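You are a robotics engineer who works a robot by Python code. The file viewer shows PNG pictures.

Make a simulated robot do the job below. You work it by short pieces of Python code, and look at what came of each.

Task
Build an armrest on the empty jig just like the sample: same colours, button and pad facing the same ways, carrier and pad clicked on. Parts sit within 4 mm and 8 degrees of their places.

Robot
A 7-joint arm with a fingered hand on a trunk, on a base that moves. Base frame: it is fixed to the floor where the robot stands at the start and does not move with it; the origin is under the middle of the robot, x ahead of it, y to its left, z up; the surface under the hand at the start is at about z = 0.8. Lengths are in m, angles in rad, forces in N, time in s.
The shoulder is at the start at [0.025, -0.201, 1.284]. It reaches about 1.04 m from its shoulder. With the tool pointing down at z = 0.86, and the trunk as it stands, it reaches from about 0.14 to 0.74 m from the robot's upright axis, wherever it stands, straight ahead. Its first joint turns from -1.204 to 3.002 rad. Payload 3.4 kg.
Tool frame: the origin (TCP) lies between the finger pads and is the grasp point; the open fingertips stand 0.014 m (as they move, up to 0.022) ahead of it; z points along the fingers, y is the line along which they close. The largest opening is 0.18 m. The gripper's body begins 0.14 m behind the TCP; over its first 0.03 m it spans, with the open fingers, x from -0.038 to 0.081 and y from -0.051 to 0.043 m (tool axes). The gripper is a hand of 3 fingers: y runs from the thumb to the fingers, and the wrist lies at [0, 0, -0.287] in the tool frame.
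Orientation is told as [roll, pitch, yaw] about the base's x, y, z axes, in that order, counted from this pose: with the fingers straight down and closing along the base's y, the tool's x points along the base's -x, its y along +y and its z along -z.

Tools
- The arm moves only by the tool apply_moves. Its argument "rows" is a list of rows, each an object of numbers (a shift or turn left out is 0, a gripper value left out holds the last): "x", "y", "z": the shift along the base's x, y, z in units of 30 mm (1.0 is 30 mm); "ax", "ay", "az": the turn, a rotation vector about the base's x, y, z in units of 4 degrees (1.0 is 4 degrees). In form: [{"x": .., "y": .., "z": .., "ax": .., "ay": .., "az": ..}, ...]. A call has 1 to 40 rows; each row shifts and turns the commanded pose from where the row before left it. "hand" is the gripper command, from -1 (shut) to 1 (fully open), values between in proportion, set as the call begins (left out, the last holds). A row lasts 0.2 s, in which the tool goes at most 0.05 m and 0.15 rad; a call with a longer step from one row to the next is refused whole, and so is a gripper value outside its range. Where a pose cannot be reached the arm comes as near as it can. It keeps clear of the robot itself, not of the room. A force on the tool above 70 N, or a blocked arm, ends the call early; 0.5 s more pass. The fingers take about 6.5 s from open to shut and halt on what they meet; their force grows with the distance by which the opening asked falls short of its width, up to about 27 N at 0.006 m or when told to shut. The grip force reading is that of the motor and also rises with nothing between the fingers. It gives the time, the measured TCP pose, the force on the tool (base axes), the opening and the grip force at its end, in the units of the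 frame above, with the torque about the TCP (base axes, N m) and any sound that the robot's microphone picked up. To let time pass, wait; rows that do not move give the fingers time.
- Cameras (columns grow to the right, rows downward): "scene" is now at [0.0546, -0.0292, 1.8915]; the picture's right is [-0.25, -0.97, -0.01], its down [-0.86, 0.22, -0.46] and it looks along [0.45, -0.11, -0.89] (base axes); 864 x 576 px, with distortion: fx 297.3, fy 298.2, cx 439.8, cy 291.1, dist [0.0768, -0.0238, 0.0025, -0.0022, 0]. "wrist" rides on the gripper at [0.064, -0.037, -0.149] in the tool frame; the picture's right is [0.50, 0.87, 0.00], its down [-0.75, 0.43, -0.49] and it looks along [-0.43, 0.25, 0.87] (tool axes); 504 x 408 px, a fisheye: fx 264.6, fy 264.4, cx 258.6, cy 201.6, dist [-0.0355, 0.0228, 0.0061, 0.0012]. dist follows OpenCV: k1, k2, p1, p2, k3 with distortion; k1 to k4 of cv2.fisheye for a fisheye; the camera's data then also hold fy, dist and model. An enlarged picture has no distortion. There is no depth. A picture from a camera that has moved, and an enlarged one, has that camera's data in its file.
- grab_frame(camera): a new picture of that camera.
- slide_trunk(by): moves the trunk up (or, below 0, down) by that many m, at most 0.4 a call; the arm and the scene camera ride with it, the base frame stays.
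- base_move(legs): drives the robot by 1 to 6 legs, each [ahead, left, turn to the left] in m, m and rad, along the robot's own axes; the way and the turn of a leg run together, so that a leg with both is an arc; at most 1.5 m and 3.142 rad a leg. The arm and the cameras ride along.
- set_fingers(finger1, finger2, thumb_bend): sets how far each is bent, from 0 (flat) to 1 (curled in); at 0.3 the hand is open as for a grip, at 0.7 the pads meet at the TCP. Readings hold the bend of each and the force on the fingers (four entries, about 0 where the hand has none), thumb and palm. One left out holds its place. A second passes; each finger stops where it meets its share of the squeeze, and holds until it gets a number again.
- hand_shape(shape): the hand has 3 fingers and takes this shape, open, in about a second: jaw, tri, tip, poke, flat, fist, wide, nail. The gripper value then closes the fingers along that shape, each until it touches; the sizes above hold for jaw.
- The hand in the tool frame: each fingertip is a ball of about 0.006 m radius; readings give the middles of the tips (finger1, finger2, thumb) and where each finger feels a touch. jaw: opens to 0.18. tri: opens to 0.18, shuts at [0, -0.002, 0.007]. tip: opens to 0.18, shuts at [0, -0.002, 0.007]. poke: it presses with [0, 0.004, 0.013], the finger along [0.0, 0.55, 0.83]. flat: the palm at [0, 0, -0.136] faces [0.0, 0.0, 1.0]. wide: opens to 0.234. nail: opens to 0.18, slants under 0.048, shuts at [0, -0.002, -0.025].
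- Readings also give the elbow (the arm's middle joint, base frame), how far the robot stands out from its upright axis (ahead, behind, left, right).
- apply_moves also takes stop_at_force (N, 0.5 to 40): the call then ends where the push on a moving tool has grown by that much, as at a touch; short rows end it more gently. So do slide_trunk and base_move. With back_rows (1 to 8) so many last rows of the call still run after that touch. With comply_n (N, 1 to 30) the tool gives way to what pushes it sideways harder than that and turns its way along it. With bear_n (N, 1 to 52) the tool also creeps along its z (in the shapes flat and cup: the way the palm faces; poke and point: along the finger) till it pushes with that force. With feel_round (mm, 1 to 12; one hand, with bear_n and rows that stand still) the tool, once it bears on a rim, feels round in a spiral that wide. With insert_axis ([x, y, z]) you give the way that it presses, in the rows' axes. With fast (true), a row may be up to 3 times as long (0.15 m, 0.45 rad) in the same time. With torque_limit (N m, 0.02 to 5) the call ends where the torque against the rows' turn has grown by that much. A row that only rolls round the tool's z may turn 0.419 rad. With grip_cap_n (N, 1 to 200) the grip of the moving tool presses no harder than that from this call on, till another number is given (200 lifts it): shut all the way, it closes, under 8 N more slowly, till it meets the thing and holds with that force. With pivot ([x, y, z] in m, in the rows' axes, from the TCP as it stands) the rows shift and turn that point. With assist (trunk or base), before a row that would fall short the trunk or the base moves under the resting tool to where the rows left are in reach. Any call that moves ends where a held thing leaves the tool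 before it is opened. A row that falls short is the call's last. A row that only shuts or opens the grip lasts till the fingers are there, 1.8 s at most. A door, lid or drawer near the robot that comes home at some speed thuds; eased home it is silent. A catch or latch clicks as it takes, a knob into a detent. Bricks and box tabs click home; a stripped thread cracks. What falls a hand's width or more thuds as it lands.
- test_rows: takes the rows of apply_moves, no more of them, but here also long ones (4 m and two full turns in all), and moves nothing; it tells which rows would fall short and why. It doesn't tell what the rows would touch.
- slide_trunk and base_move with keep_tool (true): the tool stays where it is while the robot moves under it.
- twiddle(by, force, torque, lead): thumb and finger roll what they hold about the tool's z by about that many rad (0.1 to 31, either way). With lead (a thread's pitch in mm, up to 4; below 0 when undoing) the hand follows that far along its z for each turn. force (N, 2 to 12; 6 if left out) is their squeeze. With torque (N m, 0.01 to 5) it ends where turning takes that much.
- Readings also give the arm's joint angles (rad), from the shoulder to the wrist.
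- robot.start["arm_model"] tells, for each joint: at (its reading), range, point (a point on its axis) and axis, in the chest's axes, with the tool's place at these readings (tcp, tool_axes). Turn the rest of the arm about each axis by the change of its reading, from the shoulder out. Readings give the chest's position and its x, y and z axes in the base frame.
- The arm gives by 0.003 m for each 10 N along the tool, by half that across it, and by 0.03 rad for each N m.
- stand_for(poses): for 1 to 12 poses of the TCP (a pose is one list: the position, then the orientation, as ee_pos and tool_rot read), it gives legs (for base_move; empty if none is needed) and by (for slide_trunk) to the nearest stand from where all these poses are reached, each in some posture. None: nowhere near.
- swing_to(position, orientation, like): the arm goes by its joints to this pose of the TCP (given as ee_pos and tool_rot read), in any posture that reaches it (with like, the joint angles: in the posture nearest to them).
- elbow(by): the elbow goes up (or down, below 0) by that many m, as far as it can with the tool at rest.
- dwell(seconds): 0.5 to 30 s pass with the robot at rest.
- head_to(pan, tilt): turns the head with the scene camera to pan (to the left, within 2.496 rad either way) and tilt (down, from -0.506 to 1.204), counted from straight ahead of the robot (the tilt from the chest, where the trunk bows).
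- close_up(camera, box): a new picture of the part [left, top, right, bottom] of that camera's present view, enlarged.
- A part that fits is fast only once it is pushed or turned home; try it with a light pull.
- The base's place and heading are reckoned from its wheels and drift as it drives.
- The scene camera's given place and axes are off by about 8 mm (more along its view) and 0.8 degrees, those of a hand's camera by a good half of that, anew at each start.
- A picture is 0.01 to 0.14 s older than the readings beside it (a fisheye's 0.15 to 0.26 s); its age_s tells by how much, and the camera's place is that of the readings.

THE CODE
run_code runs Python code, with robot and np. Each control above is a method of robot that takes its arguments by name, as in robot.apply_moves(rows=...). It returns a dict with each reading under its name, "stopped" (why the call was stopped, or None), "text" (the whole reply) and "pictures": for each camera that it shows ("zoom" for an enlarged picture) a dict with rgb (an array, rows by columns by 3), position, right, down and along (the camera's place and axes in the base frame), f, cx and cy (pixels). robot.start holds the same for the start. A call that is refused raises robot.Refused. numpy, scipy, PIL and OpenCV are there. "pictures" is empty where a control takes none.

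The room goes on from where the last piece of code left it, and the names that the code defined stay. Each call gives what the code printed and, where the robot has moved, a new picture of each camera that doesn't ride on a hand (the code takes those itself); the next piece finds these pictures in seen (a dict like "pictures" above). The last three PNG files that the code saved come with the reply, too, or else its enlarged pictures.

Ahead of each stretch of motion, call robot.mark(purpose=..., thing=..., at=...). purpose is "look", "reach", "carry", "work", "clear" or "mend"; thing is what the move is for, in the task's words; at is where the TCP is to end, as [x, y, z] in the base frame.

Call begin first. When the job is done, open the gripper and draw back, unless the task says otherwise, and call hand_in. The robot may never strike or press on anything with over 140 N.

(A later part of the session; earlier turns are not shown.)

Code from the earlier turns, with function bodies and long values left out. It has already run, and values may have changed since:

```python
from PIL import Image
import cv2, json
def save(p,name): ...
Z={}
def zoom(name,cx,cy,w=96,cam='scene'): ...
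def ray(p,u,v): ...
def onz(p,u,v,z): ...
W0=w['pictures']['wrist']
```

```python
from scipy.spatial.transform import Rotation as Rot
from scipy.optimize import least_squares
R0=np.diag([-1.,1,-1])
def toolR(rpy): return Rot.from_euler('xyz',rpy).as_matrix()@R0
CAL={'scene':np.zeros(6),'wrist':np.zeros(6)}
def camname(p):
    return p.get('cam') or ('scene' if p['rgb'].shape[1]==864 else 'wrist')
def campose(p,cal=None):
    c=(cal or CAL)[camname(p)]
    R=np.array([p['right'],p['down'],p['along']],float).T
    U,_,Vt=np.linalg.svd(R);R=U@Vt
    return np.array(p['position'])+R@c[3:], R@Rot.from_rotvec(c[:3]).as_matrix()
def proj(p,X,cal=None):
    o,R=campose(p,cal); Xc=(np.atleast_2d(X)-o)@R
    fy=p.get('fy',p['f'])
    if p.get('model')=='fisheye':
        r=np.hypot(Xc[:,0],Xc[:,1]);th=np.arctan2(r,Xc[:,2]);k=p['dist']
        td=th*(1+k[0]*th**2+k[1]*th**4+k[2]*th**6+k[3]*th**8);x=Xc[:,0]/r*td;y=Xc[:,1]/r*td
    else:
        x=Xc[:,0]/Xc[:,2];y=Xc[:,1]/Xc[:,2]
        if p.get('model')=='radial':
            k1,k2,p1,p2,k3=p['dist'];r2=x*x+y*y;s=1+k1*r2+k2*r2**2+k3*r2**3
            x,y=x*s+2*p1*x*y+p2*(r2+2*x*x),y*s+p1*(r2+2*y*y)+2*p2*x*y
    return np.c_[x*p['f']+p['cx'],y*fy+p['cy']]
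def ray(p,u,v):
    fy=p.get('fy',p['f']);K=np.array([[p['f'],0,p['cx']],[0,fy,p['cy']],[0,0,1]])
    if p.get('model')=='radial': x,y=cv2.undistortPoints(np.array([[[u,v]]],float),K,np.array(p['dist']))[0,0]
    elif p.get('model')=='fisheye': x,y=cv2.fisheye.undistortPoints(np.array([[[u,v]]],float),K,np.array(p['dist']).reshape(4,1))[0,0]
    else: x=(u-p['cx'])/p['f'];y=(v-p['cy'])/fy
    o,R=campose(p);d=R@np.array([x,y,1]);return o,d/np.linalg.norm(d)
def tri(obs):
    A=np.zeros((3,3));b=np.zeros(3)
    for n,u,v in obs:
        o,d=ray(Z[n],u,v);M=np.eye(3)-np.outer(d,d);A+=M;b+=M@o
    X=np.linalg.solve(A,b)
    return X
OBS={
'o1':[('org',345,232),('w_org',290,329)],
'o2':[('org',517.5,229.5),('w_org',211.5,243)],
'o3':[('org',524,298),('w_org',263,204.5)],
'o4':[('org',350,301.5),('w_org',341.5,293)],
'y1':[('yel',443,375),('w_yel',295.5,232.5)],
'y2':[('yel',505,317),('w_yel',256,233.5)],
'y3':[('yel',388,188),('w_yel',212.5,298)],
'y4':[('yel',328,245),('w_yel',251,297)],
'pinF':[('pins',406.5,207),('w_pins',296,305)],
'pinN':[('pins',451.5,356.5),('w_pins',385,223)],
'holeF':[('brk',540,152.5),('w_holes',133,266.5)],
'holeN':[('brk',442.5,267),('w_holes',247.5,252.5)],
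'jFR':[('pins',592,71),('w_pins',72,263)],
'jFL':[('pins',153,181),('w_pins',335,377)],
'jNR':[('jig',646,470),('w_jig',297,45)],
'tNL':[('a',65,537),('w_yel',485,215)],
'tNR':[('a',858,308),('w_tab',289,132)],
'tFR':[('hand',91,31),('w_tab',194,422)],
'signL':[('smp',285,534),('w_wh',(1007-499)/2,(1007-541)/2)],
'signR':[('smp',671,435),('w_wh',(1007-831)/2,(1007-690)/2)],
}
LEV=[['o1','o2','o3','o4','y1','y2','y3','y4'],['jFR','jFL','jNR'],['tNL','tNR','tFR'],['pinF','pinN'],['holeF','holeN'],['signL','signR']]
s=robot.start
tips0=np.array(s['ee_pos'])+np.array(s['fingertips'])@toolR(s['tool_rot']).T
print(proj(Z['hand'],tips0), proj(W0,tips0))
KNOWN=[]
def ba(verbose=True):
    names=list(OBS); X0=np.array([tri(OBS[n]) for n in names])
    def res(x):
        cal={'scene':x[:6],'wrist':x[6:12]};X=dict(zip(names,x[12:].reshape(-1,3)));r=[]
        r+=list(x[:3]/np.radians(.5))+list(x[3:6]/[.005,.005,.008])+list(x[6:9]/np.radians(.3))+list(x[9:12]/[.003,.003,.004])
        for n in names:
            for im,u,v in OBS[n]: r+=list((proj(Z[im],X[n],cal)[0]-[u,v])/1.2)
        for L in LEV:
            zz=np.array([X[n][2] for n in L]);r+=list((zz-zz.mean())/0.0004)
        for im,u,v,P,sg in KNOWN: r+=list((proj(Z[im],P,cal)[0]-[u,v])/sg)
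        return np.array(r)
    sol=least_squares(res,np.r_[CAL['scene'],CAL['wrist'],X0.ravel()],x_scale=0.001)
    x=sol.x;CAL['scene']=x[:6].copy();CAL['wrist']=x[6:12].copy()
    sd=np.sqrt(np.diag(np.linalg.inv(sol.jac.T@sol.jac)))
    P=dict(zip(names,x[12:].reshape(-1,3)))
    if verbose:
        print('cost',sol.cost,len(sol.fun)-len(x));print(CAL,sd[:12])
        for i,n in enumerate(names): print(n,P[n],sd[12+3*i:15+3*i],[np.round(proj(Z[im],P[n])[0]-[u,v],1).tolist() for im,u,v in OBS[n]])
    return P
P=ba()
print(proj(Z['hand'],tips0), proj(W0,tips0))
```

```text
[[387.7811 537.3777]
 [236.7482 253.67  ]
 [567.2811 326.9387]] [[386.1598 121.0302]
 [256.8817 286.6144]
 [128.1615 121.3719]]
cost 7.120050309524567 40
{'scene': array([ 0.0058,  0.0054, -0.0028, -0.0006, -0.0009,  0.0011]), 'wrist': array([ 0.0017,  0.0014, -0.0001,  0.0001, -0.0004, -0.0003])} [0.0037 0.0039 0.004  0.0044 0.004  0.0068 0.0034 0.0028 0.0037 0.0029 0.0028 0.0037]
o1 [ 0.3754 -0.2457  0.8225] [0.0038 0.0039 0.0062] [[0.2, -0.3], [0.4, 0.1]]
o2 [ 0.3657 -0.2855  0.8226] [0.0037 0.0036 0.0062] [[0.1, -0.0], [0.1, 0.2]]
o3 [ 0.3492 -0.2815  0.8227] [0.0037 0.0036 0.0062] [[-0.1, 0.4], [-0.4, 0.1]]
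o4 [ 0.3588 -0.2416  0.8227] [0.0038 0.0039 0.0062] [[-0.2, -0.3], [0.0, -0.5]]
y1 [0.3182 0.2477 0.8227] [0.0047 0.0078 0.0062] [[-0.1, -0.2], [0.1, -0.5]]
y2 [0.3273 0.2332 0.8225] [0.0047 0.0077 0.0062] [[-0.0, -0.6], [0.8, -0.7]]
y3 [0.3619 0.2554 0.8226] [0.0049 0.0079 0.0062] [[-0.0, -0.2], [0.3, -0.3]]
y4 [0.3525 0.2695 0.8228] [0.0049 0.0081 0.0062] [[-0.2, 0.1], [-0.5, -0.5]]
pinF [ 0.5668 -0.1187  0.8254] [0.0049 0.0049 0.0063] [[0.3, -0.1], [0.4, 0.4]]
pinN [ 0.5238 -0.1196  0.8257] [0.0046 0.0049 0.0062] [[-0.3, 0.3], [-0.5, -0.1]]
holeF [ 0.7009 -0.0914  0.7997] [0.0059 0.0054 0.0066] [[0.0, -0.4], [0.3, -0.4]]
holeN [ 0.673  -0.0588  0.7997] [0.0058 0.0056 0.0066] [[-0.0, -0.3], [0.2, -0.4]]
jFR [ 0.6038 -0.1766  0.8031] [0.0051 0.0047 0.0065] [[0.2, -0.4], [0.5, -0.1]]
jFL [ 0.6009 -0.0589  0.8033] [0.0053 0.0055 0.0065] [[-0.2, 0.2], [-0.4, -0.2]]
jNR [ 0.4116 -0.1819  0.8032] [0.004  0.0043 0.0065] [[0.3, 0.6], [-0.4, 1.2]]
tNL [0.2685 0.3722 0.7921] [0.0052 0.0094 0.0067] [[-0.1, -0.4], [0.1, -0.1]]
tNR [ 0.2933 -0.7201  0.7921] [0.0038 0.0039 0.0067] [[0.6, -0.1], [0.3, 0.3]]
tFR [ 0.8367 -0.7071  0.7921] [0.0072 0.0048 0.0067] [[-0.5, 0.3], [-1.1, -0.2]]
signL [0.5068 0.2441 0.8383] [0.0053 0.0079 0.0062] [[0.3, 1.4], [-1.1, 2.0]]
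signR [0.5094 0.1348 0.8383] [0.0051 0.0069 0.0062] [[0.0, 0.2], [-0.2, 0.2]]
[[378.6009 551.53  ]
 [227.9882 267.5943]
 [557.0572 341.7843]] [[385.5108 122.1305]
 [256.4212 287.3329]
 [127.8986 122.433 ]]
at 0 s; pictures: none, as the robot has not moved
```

```python
r2=lambda u,v:((1007-u)/2,(1007-v)/2)
def T3(obs):
    X=tri(obs);print(X,[np.round(proj(Z[im],X)[0]-[u,v],1).tolist() for im,u,v in obs]);return X
T=0.7921
print('carrier');a=T3([('white',403,520),('w_wh',*r2(215,658))]);b=T3([('white',526,449),('w_wh',*r2(372,684))]);c=T3([('white',251,168),('w_wh',*r2(593,303))])
cz=(a[2]+b[2]+c[2])/3
C=np.array([onz(Z['white'],*q,cz) for q in [(403,520),(526,449),(370,109),(251,168)]]);print(C,C.mean(0),np.linalg.norm(C-np.roll(C,1,0),axis=1),np.degrees(np.arctan2(*(C[3]+C[2]-C[0]-C[1])[1::-1])))
print('boss',onz(Z['w_wh'],*r2(698,514),T),onz(Z['w_wh'],*r2(545,665),T))
print('tube');
for o in [[('car',367,176),('w_car',305,415)],[('car',503,96),('w_car',135,393)],[('car',560,157),('w_car',146,329)],[('car',420,236),('w_car',313,353)],[('car',349,455),('w_car',347,107)],[('car',473,386),('w_car',205,85)]]:T3(o)
def rrect(L,W,r,n=5):
    pts=[]
    for sx,sy,a0 in((1,1,0),(-1,1,90),(-1,-1,180),(1,-1,270)):
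        for a in np.radians(a0+np.linspace(0,90,n)): pts.append([sx*(L/2-r)+r*np.cos(a),sy*(W/2-r)+r*np.sin(a)])
    return np.array(pts)
def ring(cx,cy,z,ang,L,W,r,off=0):
    q=rrect(L,W,r)+[off,0];c,s=np.cos(np.radians(ang)),np.sin(np.radians(ang))
    return np.c_[cx+c*q[:,0]-s*q[:,1],cy+s*q[:,0]+c*q[:,1],np.full(len(q),z)]
def overlay(n,rings,out,sc=None,rot=False):
    p=Z[n] if isinstance(n,str) else n;im=np.ascontiguousarray(p['rgb']).astype(np.uint8)
    sc=sc or (2 if im.shape[1]<600 else 1.3)
    im=cv2.resize(im,None,fx=sc,fy=sc,interpolation=cv2.INTER_CUBIC)
    cols=[(255,0,255),(0,255,255),(255,255,0),(255,60,60),(80,160,255),(255,255,255)]
    for i,r in enumerate(rings):
        q=(proj(p,r)+.5)*sc-.5
        cv2.polylines(im,[np.round(q*16).astype(np.int32)],True,cols[i%6],1,cv2.LINE_AA,4)
    if rot: im=im[::-1,::-1]
    Image.fromarray(im).save(out)
print('pad skirt bottom',onz(Z['w_pad'],133,178,T),onz(Z['w_pad'],394,187,T),onz(Z['pad'],600,252,T),onz(Z['pad'],305,492,T))
print('sample skirt');T3([('smp2',247,391),('w_smp2',*r2(272,490))]);T3([('smp2',719,276),('w_smp2',*r2(700,660))])
print('sample collar');print(onz(Z['smp'],388,390,T+.0187),onz(Z['smp'],570,343,T+.0187))
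```

```text
carrier
[0.4559 0.3045 0.8167] [[-0.1, -0.5], [0.2, -0.3]]
[0.4689 0.2647 0.8168] [[0.2, 1.0], [-0.4, 0.6]]
[0.5883 0.344  0.818 ] [[0.0, 0.0], [-0.0, 0.0]]
[[0.4556 0.3044 0.8172]
 [0.4691 0.2646 0.8172]
 [0.6002 0.3045 0.8172]
 [0.5887 0.3443 0.8172]] [0.5284 0.3044 0.8172] [0.1389 0.042  0.137  0.0414] 16.799848924314375
boss [0.5608 0.2966 0.7921] [0.5039 0.2799 0.7921]
tube
[ 0.6657 -0.446   0.9057] [[0.1, -0.4], [0.3, -0.3]]
[ 0.6825 -0.4929  0.9052] [[0.4, -1.5], [1.1, -1.1]]
[ 0.6586 -0.5006  0.9049] [[-0.1, 0.2], [-0.2, 0.2]]
[ 0.6446 -0.4544  0.9032] [[0.1, -0.4], [0.3, -0.3]]
[ 0.6425 -0.4545  0.7908] [[0.0, -0.5], [0.3, -0.4]]
[ 0.6582 -0.5003  0.7893] [[0.4, -4.1], [2.5, -2.8]]
pad skirt bottom [ 0.6499 -0.3645  0.7921] [ 0.5796 -0.2286  0.7921] [ 0.6481 -0.3632  0.7921] [ 0.5791 -0.2293  0.7921]
sample skirt
[0.5432 0.2677 0.963 ] [[0.2, 1.4], [-0.5, 0.8]]
[0.5464 0.1132 0.9631] [[-0.0, -0.0], [0.0, -0.0]]
sample collar
[0.5562 0.2177 0.8108] [0.5576 0.164  0.8108]
at 0 s; pictures: none, as the robot has not moved
```

```python
hF,hN=P['holeF'],P['holeN'];u=(hF-hN)[:2];print(np.linalg.norm(u),np.linalg.norm((P['pinF']-P['pinN'])[:2]));u/=np.linalg.norm(u);angB=np.degrees(np.arctan2(u[1],u[0]));print(angB)
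print('jig ang',np.degrees(np.arctan2(*(P['jFR']-P['jNR'])[1::-1])),np.degrees(np.arctan2(*(P['pinF']-P['pinN'])[1::-1])))
d=0.0505;c=hN[:2]-d*u;print(c)
H=0.137
rings=[ring(*c,hN[2],angB+90,.0385,.0145,.002),ring(*c,T+H-.005,angB+90,.0385,.0145,.002),ring(*c,T+H,angB+90,.034,.010,.002),ring(*c,hN[2],angB,.134,.051,.008,0.044)]
overlay('brk',rings,'o1.png');overlay('w_holes',rings,'o2.png')
last=robot.start
def pose(r=None):
    r=r or last;return np.array(r['ee_pos']),Rot.from_euler('xyz',r['tool_rot'])
def yaw(d): return Rot.from_euler('z',d,degrees=True)
def mkrows(ps,Rs):
    rows=[]
    for i in range(1,len(ps)):
        d=(ps[i]-ps[i-1])/0.03;a=np.degrees((Rs[i]*Rs[i-1].inv()).as_rotvec())/4
        rows.append(dict(x=float(d[0]),y=float(d[1]),z=float(d[2]),ax=float(a[0]),ay=float(a[1]),az=float(a[2])))
    return rows
def test(seq):
    p0,R=pose();r=robot.test_rows(rows=mkrows([p0]+[np.array(s[0]) for s in seq],[R]+[s[1] for s in seq]));print(r['text'])
test([([.64,-.021,1.0],yaw(40.6)),([.64,-.021,.91],yaw(40.6)),([.473,-.12,.96],yaw(91.4)),([.473,-.12,.92],yaw(91.4)),([.473,-.12,1.0],yaw(91.4)),([.34,.25,.9],yaw(32)),([.34,.25,.82],yaw(32)),([.473,-.12,1.0],yaw(91.4)),([.473,-.12,.84],yaw(91.4)),([.473,-.12,1.0],yaw(91.4)),([.663,-.473,.97],yaw(108)),([.663,-.473,.89],yaw(108)),([.473,-.12,1.08],yaw(91.4)),([.5,.315,.82],yaw(17)),([.473,-.12,1.03],yaw(91.4)),([.64,-.285,.82],yaw(-63)),([.473,-.12,1.03],yaw(91.4))])
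```

```text
0.04293534526651474 0.04300673521718272
-49.39467135171796
jig ang 1.567503369974508 1.2632504774434434
[ 0.6401 -0.0204]
Traceback (most recent call last):
  File "code13", line 20, in <module>
    test([([.64,-.021,1.0],yaw(40.6)),([.64,-.021,.91],yaw(40.6)),([.473,-.12,.96],yaw(91.4)),([.473,-.12,.92],yaw(91.4)),([.473,-.12,1.0],yaw(91.4)),([.34,.25,.9],yaw(32)),([.34,.25,.82],yaw(32)),([.473,-.12,1.0],yaw(91.4)),([.473,-.12,.84],yaw(91.4)),([.473,-.12,1.0],yaw(91.4)),([.663,-.473,.97],yaw(108)),([.663,-.473,.89],yaw(108)),([.473,-.12,1.08],yaw(91.4)),([.5,.315,.82],yaw(17)),([.473,-.12,1.03],yaw(91.4)),([.64,-.285,.82],yaw(-63)),([.473,-.12,1.03],yaw(91.4))])
    ~~~~^^^^^^^^^^^^^^^^^^^^^^^^^^^^^^^^^^^^^^^^^^^^^^^^^^^^^^^^^^^^^^^^^^^^^^^^^^^^^^^^^^^^^^^^^^^^^^^^^^^^^^^^^^^^^^^^^^^^^^^^^^^^^^^^^^^^^^^^^^^^^^^^^^^^^^^^^^^^^^^^^^^^^^^^^^^^^^^^^^^^^^^^^^^^^^^^^^^^^^^^^^^^^^^^^^^^^^^^^^^^^^^^^^^^^^^^^^^^^^^^^^^^^^^^^^^^^^^^^^^^^^^^^^^^^^^^^^^^^^^^^^^^^^^^^^^^^^^^^^^^^^^^^^^^^^^^^^^^^^^^^^^^^^^^^^^^^^^^^^^^^^^^^^^^^^^^^^^^^^^^^^^^^^^^^^^^^^^^^^^^^^^^^^^^^^^^^^^^^^^^^^^^^^^^^^^^^^^^^^^^^^^^^^^^^^^^^^^^^^^^^^^^^^^^^^^^^^^^^^^^^^^^^^^^
  File "code13", line 19, in test
    p0,R=pose();r=robot.test_rows(rows=mkrows([p0]+[np.array(s[0]) for s in seq],[R]+[s[1] for s in seq]));print(r['text'])
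                  ~~~~~~~~~~~~~~~^^^^^^^^^^^^^^^^^^^^^^^^^^^^^^^^^^^^^^^^^^^^^^^^^^^^^^^^^^^^^^^^^^^^^^^^^
Refused: row 15 goes too far
at 0 s; pictures: scene, o1.png, o2.png
```

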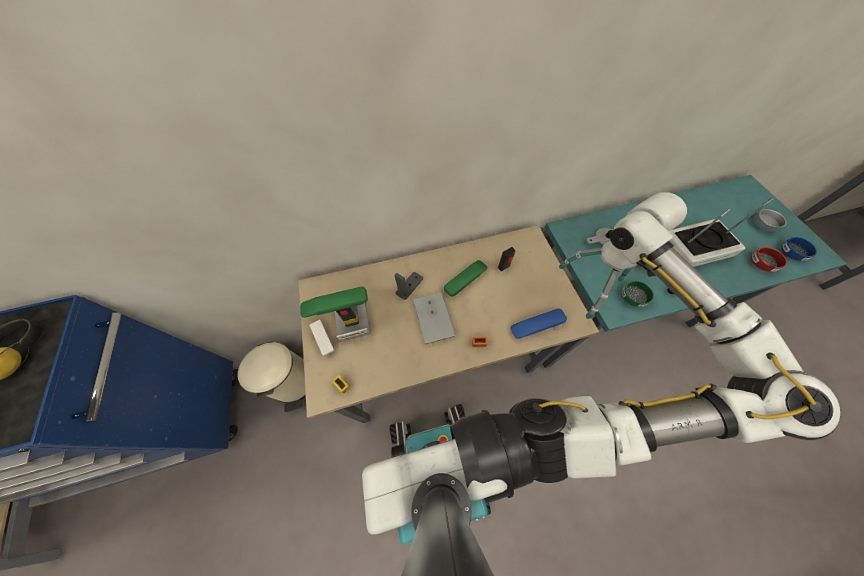

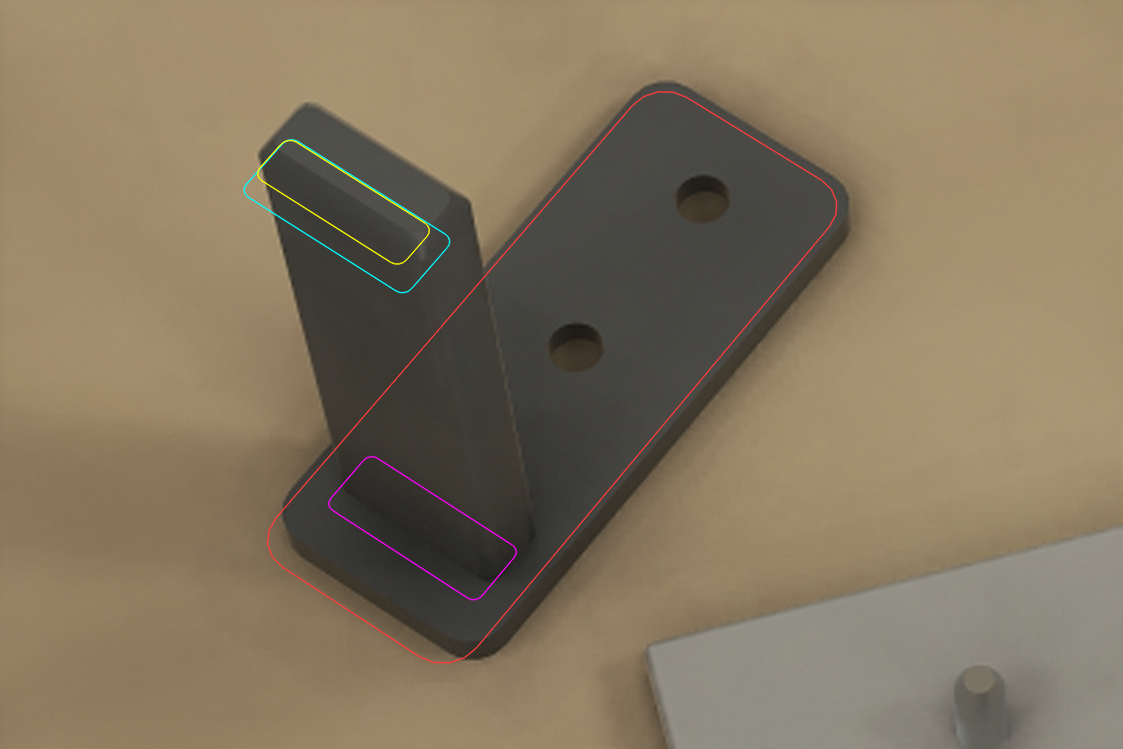

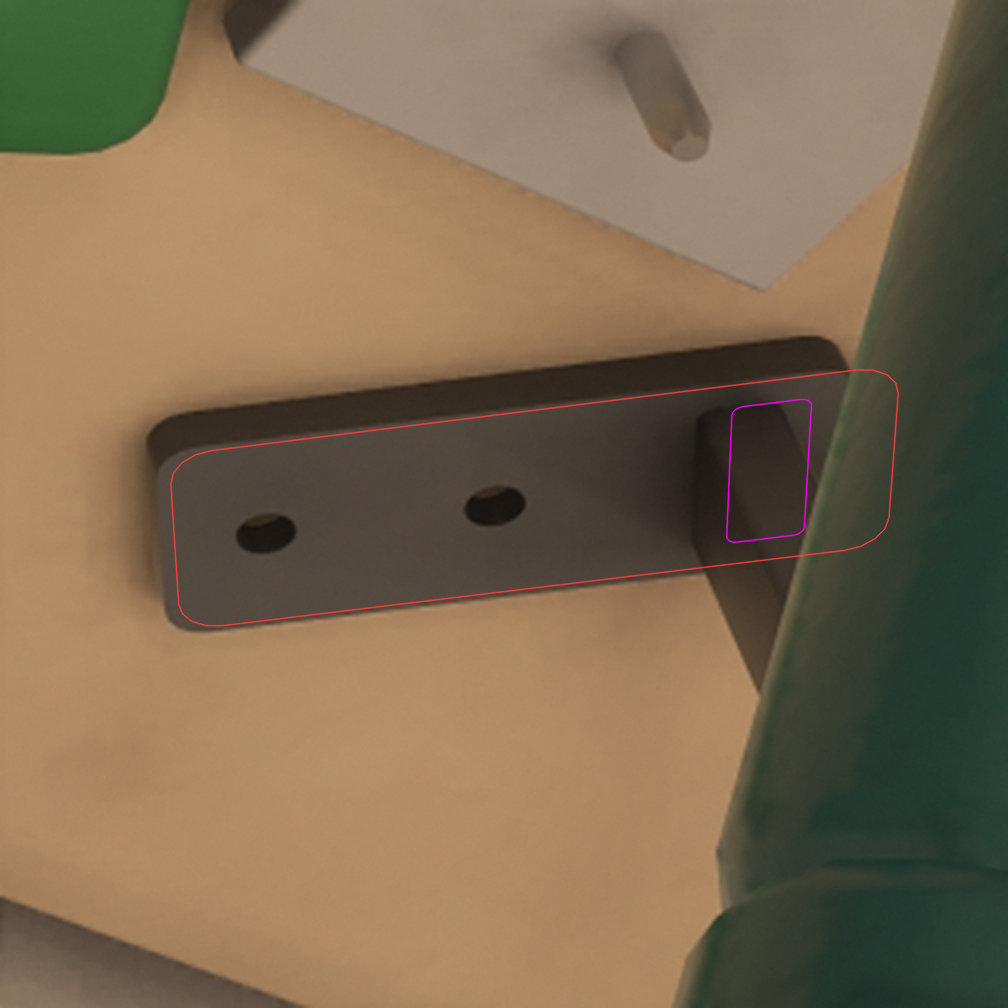

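```python
d=0.045;c=hN[:2]-d*u;print(c)
H=0.144
rings=[ring(*c,hN[2],angB+90,.0385,.0145,.002),ring(*c,T+H-.005,angB+90,.0385,.0145,.002),ring(*c,T+H,angB+90,.034,.010,.002),ring(*c,hN[2],angB,.131,.053,.008,0.0425)]
overlay('brk',rings,'o1.png')
J=[.479,-.1205]
test([([.644,-.025,1.0],yaw(40.6)),([.644,-.025,.91],yaw(40.6)),([*J,.96],yaw(91.4)),([*J,.92],yaw(91.4)),([*J,1.0],yaw(91.4)),([.34,.25,.9],yaw(32)),([.34,.25,.82],yaw(32)),([*J,1.0],yaw(91.4)),([*J,.84],yaw(91.4)),([*J,1.0],yaw(91.4)),([.663,-.473,.97],yaw(108)),([.663,-.473,.89],yaw(108)),([*J,1.08],yaw(91.4))])
test([([*J,1.0],yaw(91.4)),([.5,.315,.82],yaw(17)),([*J,1.03],yaw(91.4)),([.64,-.285,.82],yaw(-63)),([*J,1.03],yaw(91.4))])
```

```text
[ 0.6437 -0.0246]
would fall short: row 11, 12 (row 11: joint 7 at its end (1 is at the shoulder); short by 0.037 m and 0.035 rad; another posture of the arm reaches the last pose; with assist the robot looks for a place from which the rows are in reach)
fingertips at the last pose, as now bent (base frame): [[0.431, -0.203, 1.075], [0.427, -0.038, 1.075], [0.573, -0.117, 1.075]]
every row is in reach
fingertips at the last pose, as now bent (base frame): [[0.431, -0.203, 1.025], [0.427, -0.038, 1.025], [0.573, -0.117, 1.025]]
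at 0 s; pictures: scene, o1.png
```

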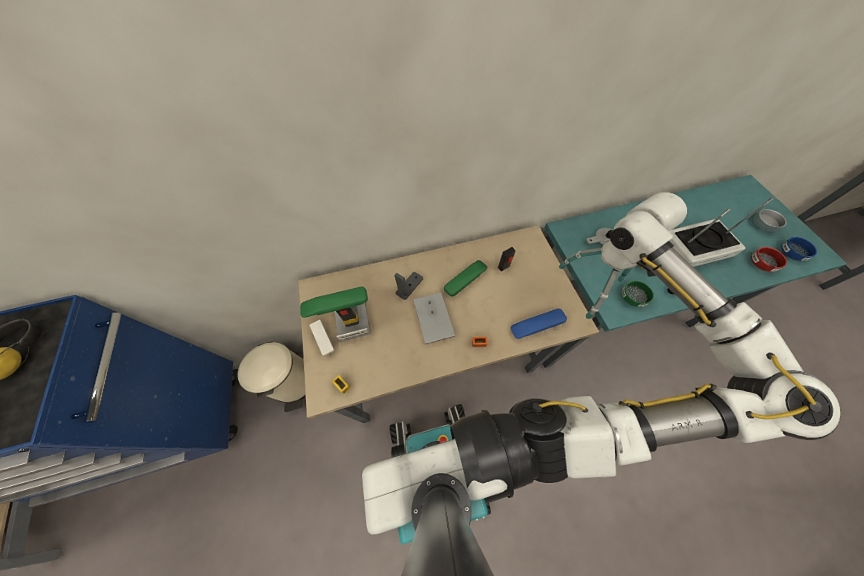

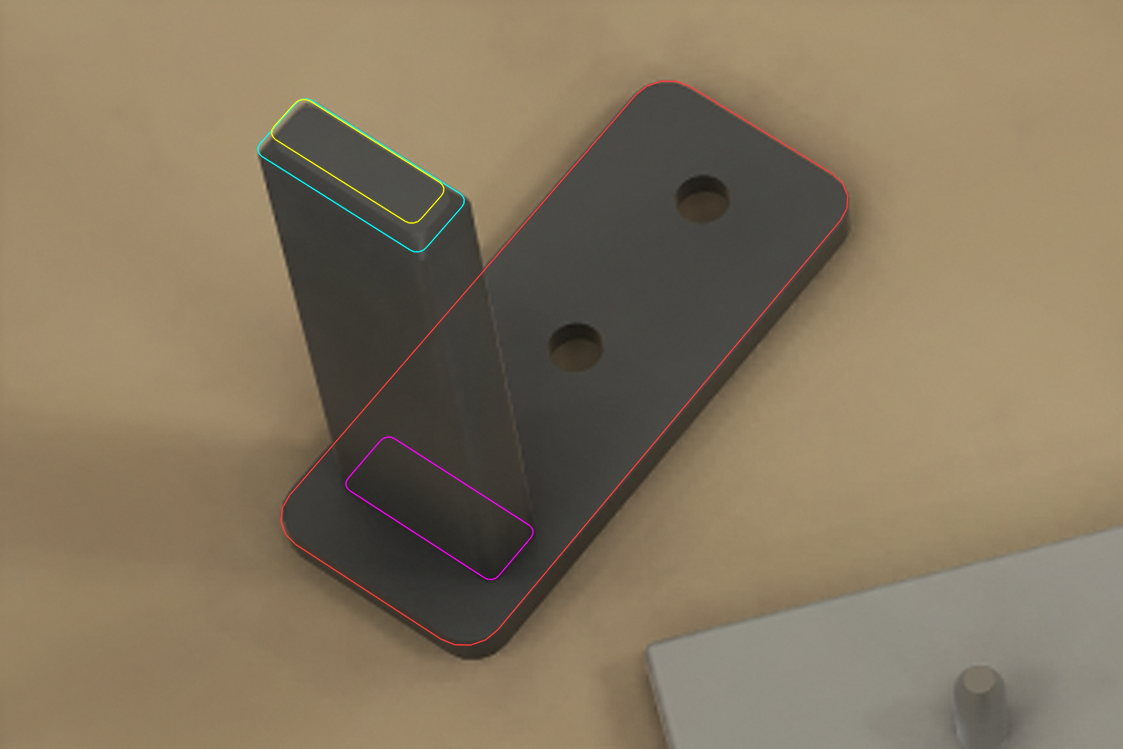

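```python
from scipy.interpolate import CubicSpline, PchipInterpolator
from scipy.spatial.transform import Slerp
LOG=[]
def show(r):
    global last
    last=r;LOG.append({k:v for k,v in r.items() if k!='pictures'})
    keys=['time','stopped','ee_pos','tool_rot','wrist_force','torque','gripper_width','gripper_force','bend','finger forces','fingertips','joint angles','chest position']
    skip=set(keys)|{'text','pictures','shape','elbow','trunk travel left (down, up)','robot x, y, heading','stands out','chest axes','head pan, tilt'}
    print('; '.join(f'{k}={r.get(k)}' for k in keys),{k:v for k,v in r.items() if k not in skip});return r
def path(way,R1=None,v=0.22,w=0.55,blend=0.05,rspan=(0,1),p0=None,Ra=None,minrows=2):
    pa,Rb=pose();p0=pa if p0 is None else p0;Ra=Rb if Ra is None else Ra
    R1=Ra if R1 is None else R1
    W=[np.array(p0,float)]+[np.array(q,float) for q in way];pts=[W[0]]
    for i in range(1,len(W)-1):
        a,b,c=W[i-1:i+2];la,lc=np.linalg.norm(a-b),np.linalg.norm(c-b)
        A=b+(a-b)/la*min(blend,la*.5);C=b+(c-b)/lc*min(blend,lc*.5)
        for t in np.linspace(0,1,12):pts.append((1-t)**2*A+2*t*(1-t)*b+t*t*C)
    pts.append(W[-1]);pts=np.array(pts);S=np.r_[0,np.cumsum(np.linalg.norm(np.diff(pts,axis=0),axis=1)+1e-9)]
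    rv=(R1*Ra.inv()).as_rotvec()
    n=int(max(minrows,np.ceil(max(S[-1]/v,np.linalg.norm(rv)/w/(rspan[1]-rspan[0]))/0.2)))
    k=min(3,n//2);vel=np.r_[np.arange(1,k+1)/(k+1),np.ones(n-k),np.arange(k,0,-1)/(k+1)];s=np.r_[0,np.cumsum(vel)]/vel.sum()
    ps=np.c_[[np.interp(s*S[-1],S,pts[:,j]) for j in range(3)]].T
    sr=np.clip((s-rspan[0])/(rspan[1]-rspan[0]),0,1)
    return mkrows(ps,[Rot.from_rotvec(rv*t)*Ra for t in sr])
def go(way,R1=None,v=0.22,w=0.55,blend=0.05,rspan=(0,1),minrows=2,**kw):
    return show(robot.apply_moves(rows=path(way,R1,v,w,blend,rspan,minrows=minrows),**kw))
tgt=[0.6408,-0.0212,0.985]
robot.mark(purpose='reach',thing='grey bracket of the armrest',at=[0.6408,-0.0212,0.92])
r=go([[0.63,-0.04,1.04],tgt],yaw(40.6),v=0.18,hand=-0.42)
print(r['pictures'].keys())
w=robot.grab_frame(camera='wrist');Z['W1']=w['pictures']['wrist'];overlay('W1',rings,'w1.png')
```

```text
time=5.7; stopped=None; ee_pos=[0.6386, -0.0207, 0.9875]; tool_rot=[0.001, 0.001, 0.706]; wrist_force=[-1.1, -0.4, -0.5]; torque=[-0.01, -0.01, -0.01]; gripper_width=0.052; gripper_force=0.1; bend=[0.59, 0.59, 0.58]; finger forces=[0.0, 0.1, 0.0, 0.0, 0.0, 0.1]; fingertips=[[0.0287, 0.016, 0.0072], [-0.0276, 0.0161, 0.0072], [0.0003, -0.0331, 0.0069]]; joint angles=[1.459, 0.333, -1.401, 1.491, 1.435, -1.688, -1.136]; chest position=[0.0108, -0.0031, 1.2835] {"joints allow a turn about the tool's z of": [4.189, -1.745]}
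dict_keys([])
at 6 s; pictures: scene, w1.png
```

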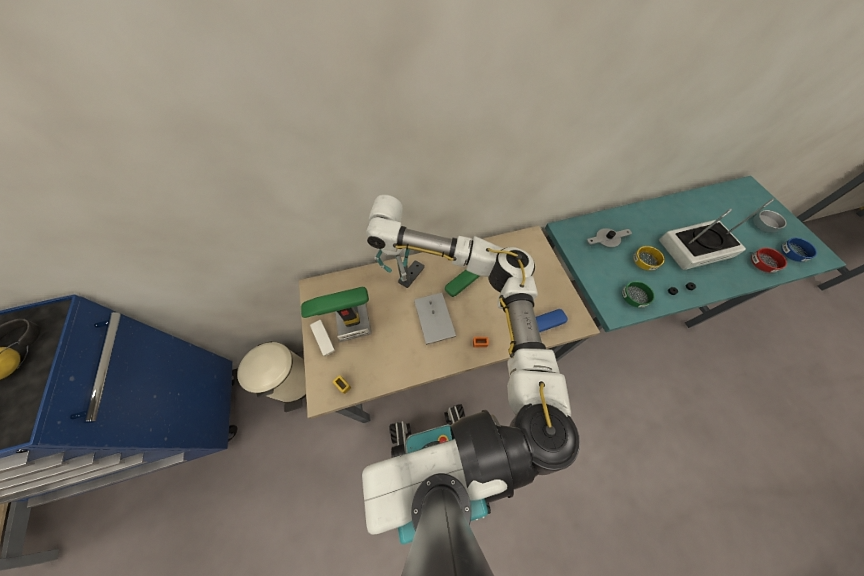

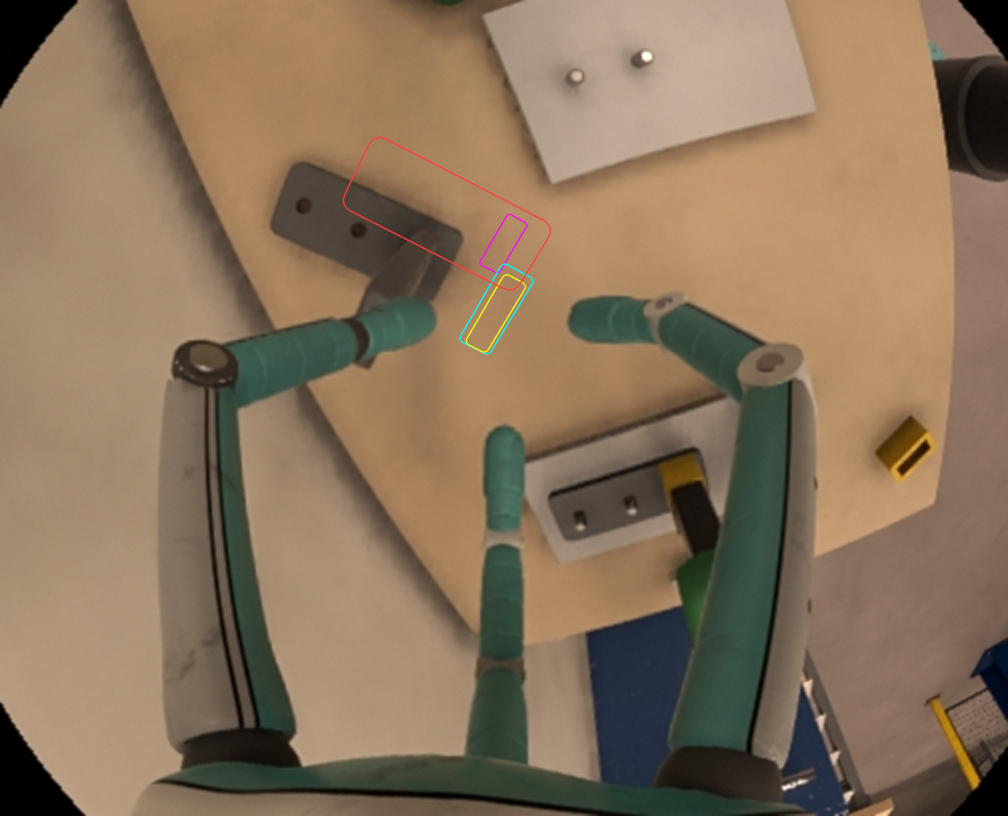

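```python
print(r['text'])
p=seen['scene'];print({k:v for k,v in p.items() if k!='rgb'})
print({k:v for k,v in Z['W1'].items() if k!='rgb'})
for n in ('pinF','pinN','jFL','jFR','holeF','holeN','y1'):print(n,proj(Z['W1'],P[n])*2)
zoom('s1_all',442,325,315)
zoom('s1_brk',402,265,80)
zoom('w1_brk',185,130,120,'wrist')
```

```text
time: 5.7
ee_pos: [0.6386, -0.0207, 0.9875]
tool_rot: [0.001, 0.001, 0.706]
wrist_force: [-1.1, -0.4, -0.5]
torque: [-0.01, -0.01, -0.01]
gripper_width: 0.052
gripper_force: 0.1
shape: jaw
bend: [0.59, 0.59, 0.58]
finger forces: [0.0, 0.1, 0.0, 0.0, 0.0, 0.1]
fingertips: [[0.0287, 0.016, 0.0072], [-0.0276, 0.0161, 0.0072], [0.0003, -0.0331, 0.0069]]
joint angles: [1.459, 0.333, -1.401, 1.491, 1.435, -1.688, -1.136]
elbow: [0.3985, -0.2989, 1.2385]
joints allow a turn about the tool's z of: [4.189, -1.745]
trunk travel left (down, up): [-0.39, 0.152]
robot x, y, heading: [0.0028, -0.0028, -0.005]
stands out: [0.696, 0.256, 0.239, 0.375]
chest position: [0.0108, -0.0031, 1.2835]
chest axes: [[0.9998, 0.0001, -0.0219], [0.0, 1.0, 0.0027], [0.0219, -0.0027, 0.9998]]
head pan, tilt: [-0.253, 1.089]
{'position': array([ 0.0595, -0.0224,  1.8913]), 'right': array([-0.2504, -0.9681, -0.0017]), 'down': array([-0.8598,  0.2232, -0.4592]), 'along': array([ 0.445 , -0.1135, -0.8883]), 'f': 297.3, 'cx': 439.8, 'cy': 291.1, 'fy': 298.2, 'dist': array([ 0.0768, -0.0238,  0.0025, -0.0022,  0.    ]), 'model': 'radial', 'age_s': 0.02}
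{'position': array([ 0.6119, -0.0886,  1.1358]), 'right': array([-0.9422,  0.3352,  0.0018]), 'down': array([0.2926, 0.8195, 0.4927]), 'along': array([ 0.1637,  0.4647, -0.8702]), 'f': 264.6, 'cx': 258.6, 'cy': 201.6, 'fy': 264.4, 'dist': array([-0.0355,  0.0228,  0.0061,  0.0012]), 'model': 'fisheye', 'age_s': 0.212}
pinF [[573.3705  63.8847]]
pinN [[643.7932  44.3739]]
jFL [[548.4163 172.7285]]
jFR [[478.7487   4.469 ]]
holeF [[382.0269 181.61  ]]
holeN [[440.5381 210.6002]]
y1 [[931.898  442.1266]]
s1_all 2.79 times; it has an f, cx and cy of its own 828.6 424.7 197.0
s1_brk 10.83 times; it has an f, cx and cy of its own 3220.8 838.7 569.7
w1_brk 3.41 times; it has an f, cx and cy of its own 903.3 550.4 539.0
at 6 s; pictures: s1_all.png, s1_brk.png, w1_brk.png
```

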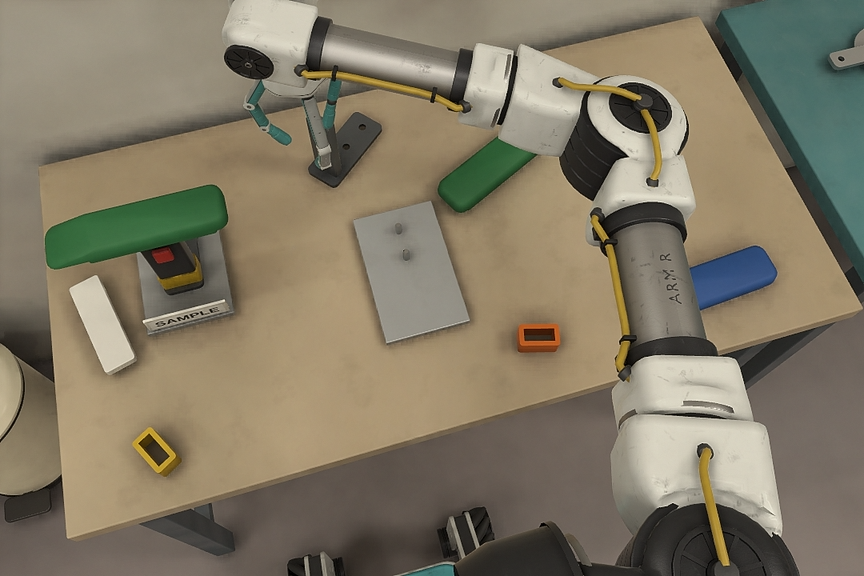

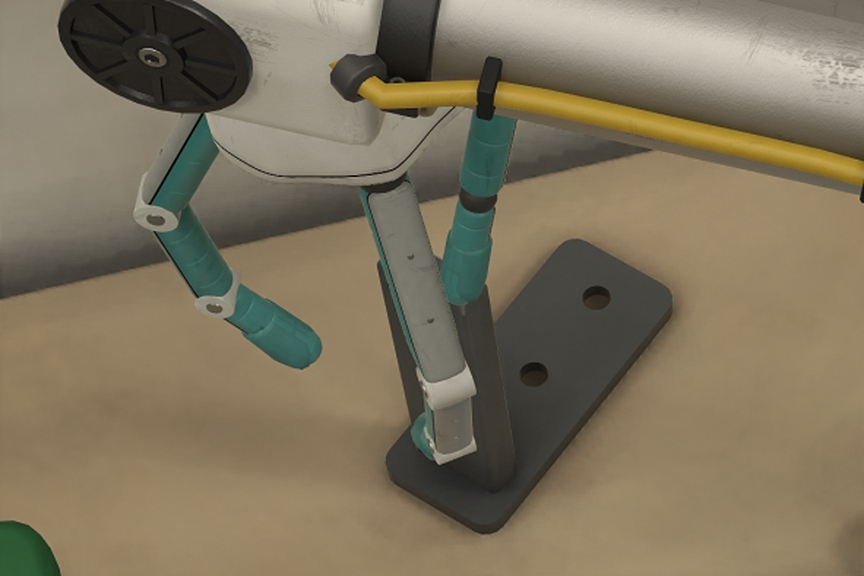

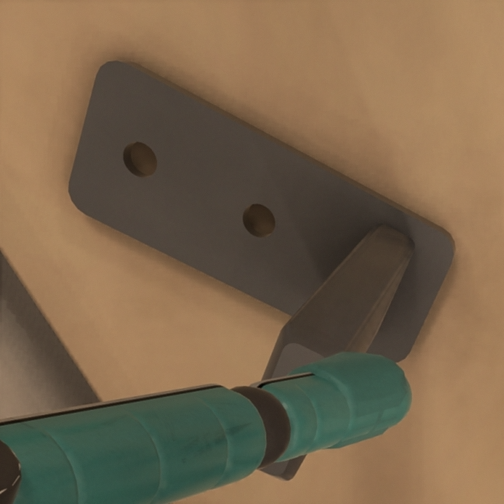

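```python
zoom('w1_pins',290,50,120,'wrist')
zoom('w1_smp',315,255,120,'wrist')
zoom('w1_yel',455,232,50,'wrist')
```

```text
w1_pins 3.16 times; it has an f, cx and cy of its own 834.9 115.4 849.9
w1_smp 3.68 times; it has an f, cx and cy of its own 972.5 13.8 28.0
w1_yel 4.99 times; it has an f, cx and cy of its own 1320.3 -1014.1 48.0
at 6 s; pictures: w1_pins.png, w1_smp.png, w1_yel.png
```

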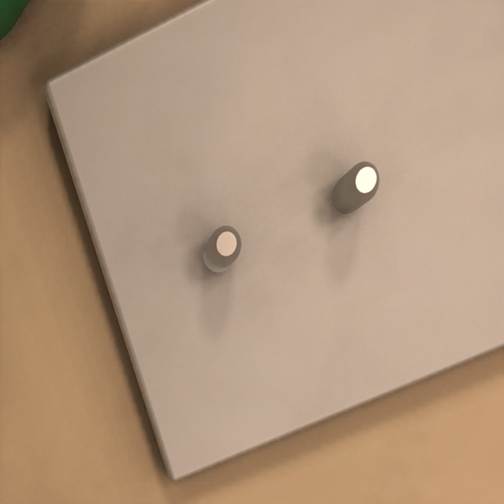

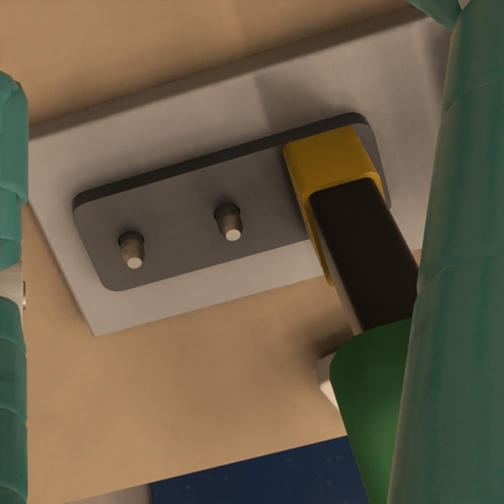

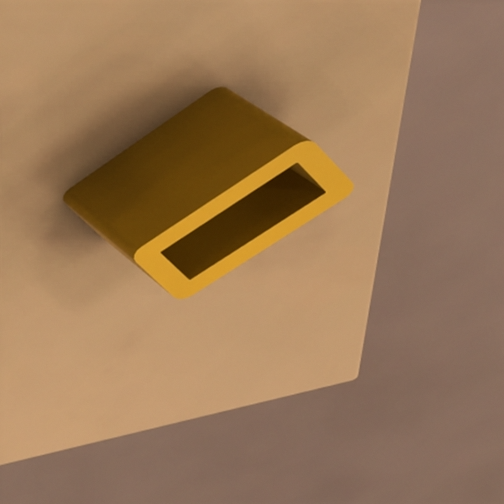

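```python
zoom('w1_tips',252,185,120,'wrist')
def tipsW(r=None):
    r=r or last;return np.array(r['ee_pos'])+np.array(r['fingertips'])@toolR(r['tool_rot']).T
def ballrings(p,pts,rad=0.006):
    o,R=campose(p);out=[]
    for X in pts:
        dd=(X-o)/np.linalg.norm(X-o);e1=np.cross(dd,R[:,0]);e1/=np.linalg.norm(e1);e2=np.cross(dd,e1);t=np.linspace(0,2*np.pi,24)
        out.append(X+rad*(np.outer(np.cos(t),e1)+np.outer(np.sin(t),e2)))
    return out
overlay('w1_tips',ballrings(Z['w1_tips'],tipsW()),'o1.png')
zoom('s1_jig',436,318,81)
zoom('w1_jn',385,50,80,'wrist')
```

```text
w1_tips 4.03 times; it has an f, cx and cy of its own 1065.3 280.6 323.2
s1_jig 10.69 times; it has an f, cx and cy of its own 3177.3 472.1 2.1
w1_jn 3.40 times; it has an f, cx and cy of its own 899.3 -331.9 943.0
at 6 s; pictures: o1.png, s1_jig.png, w1_jn.png
```

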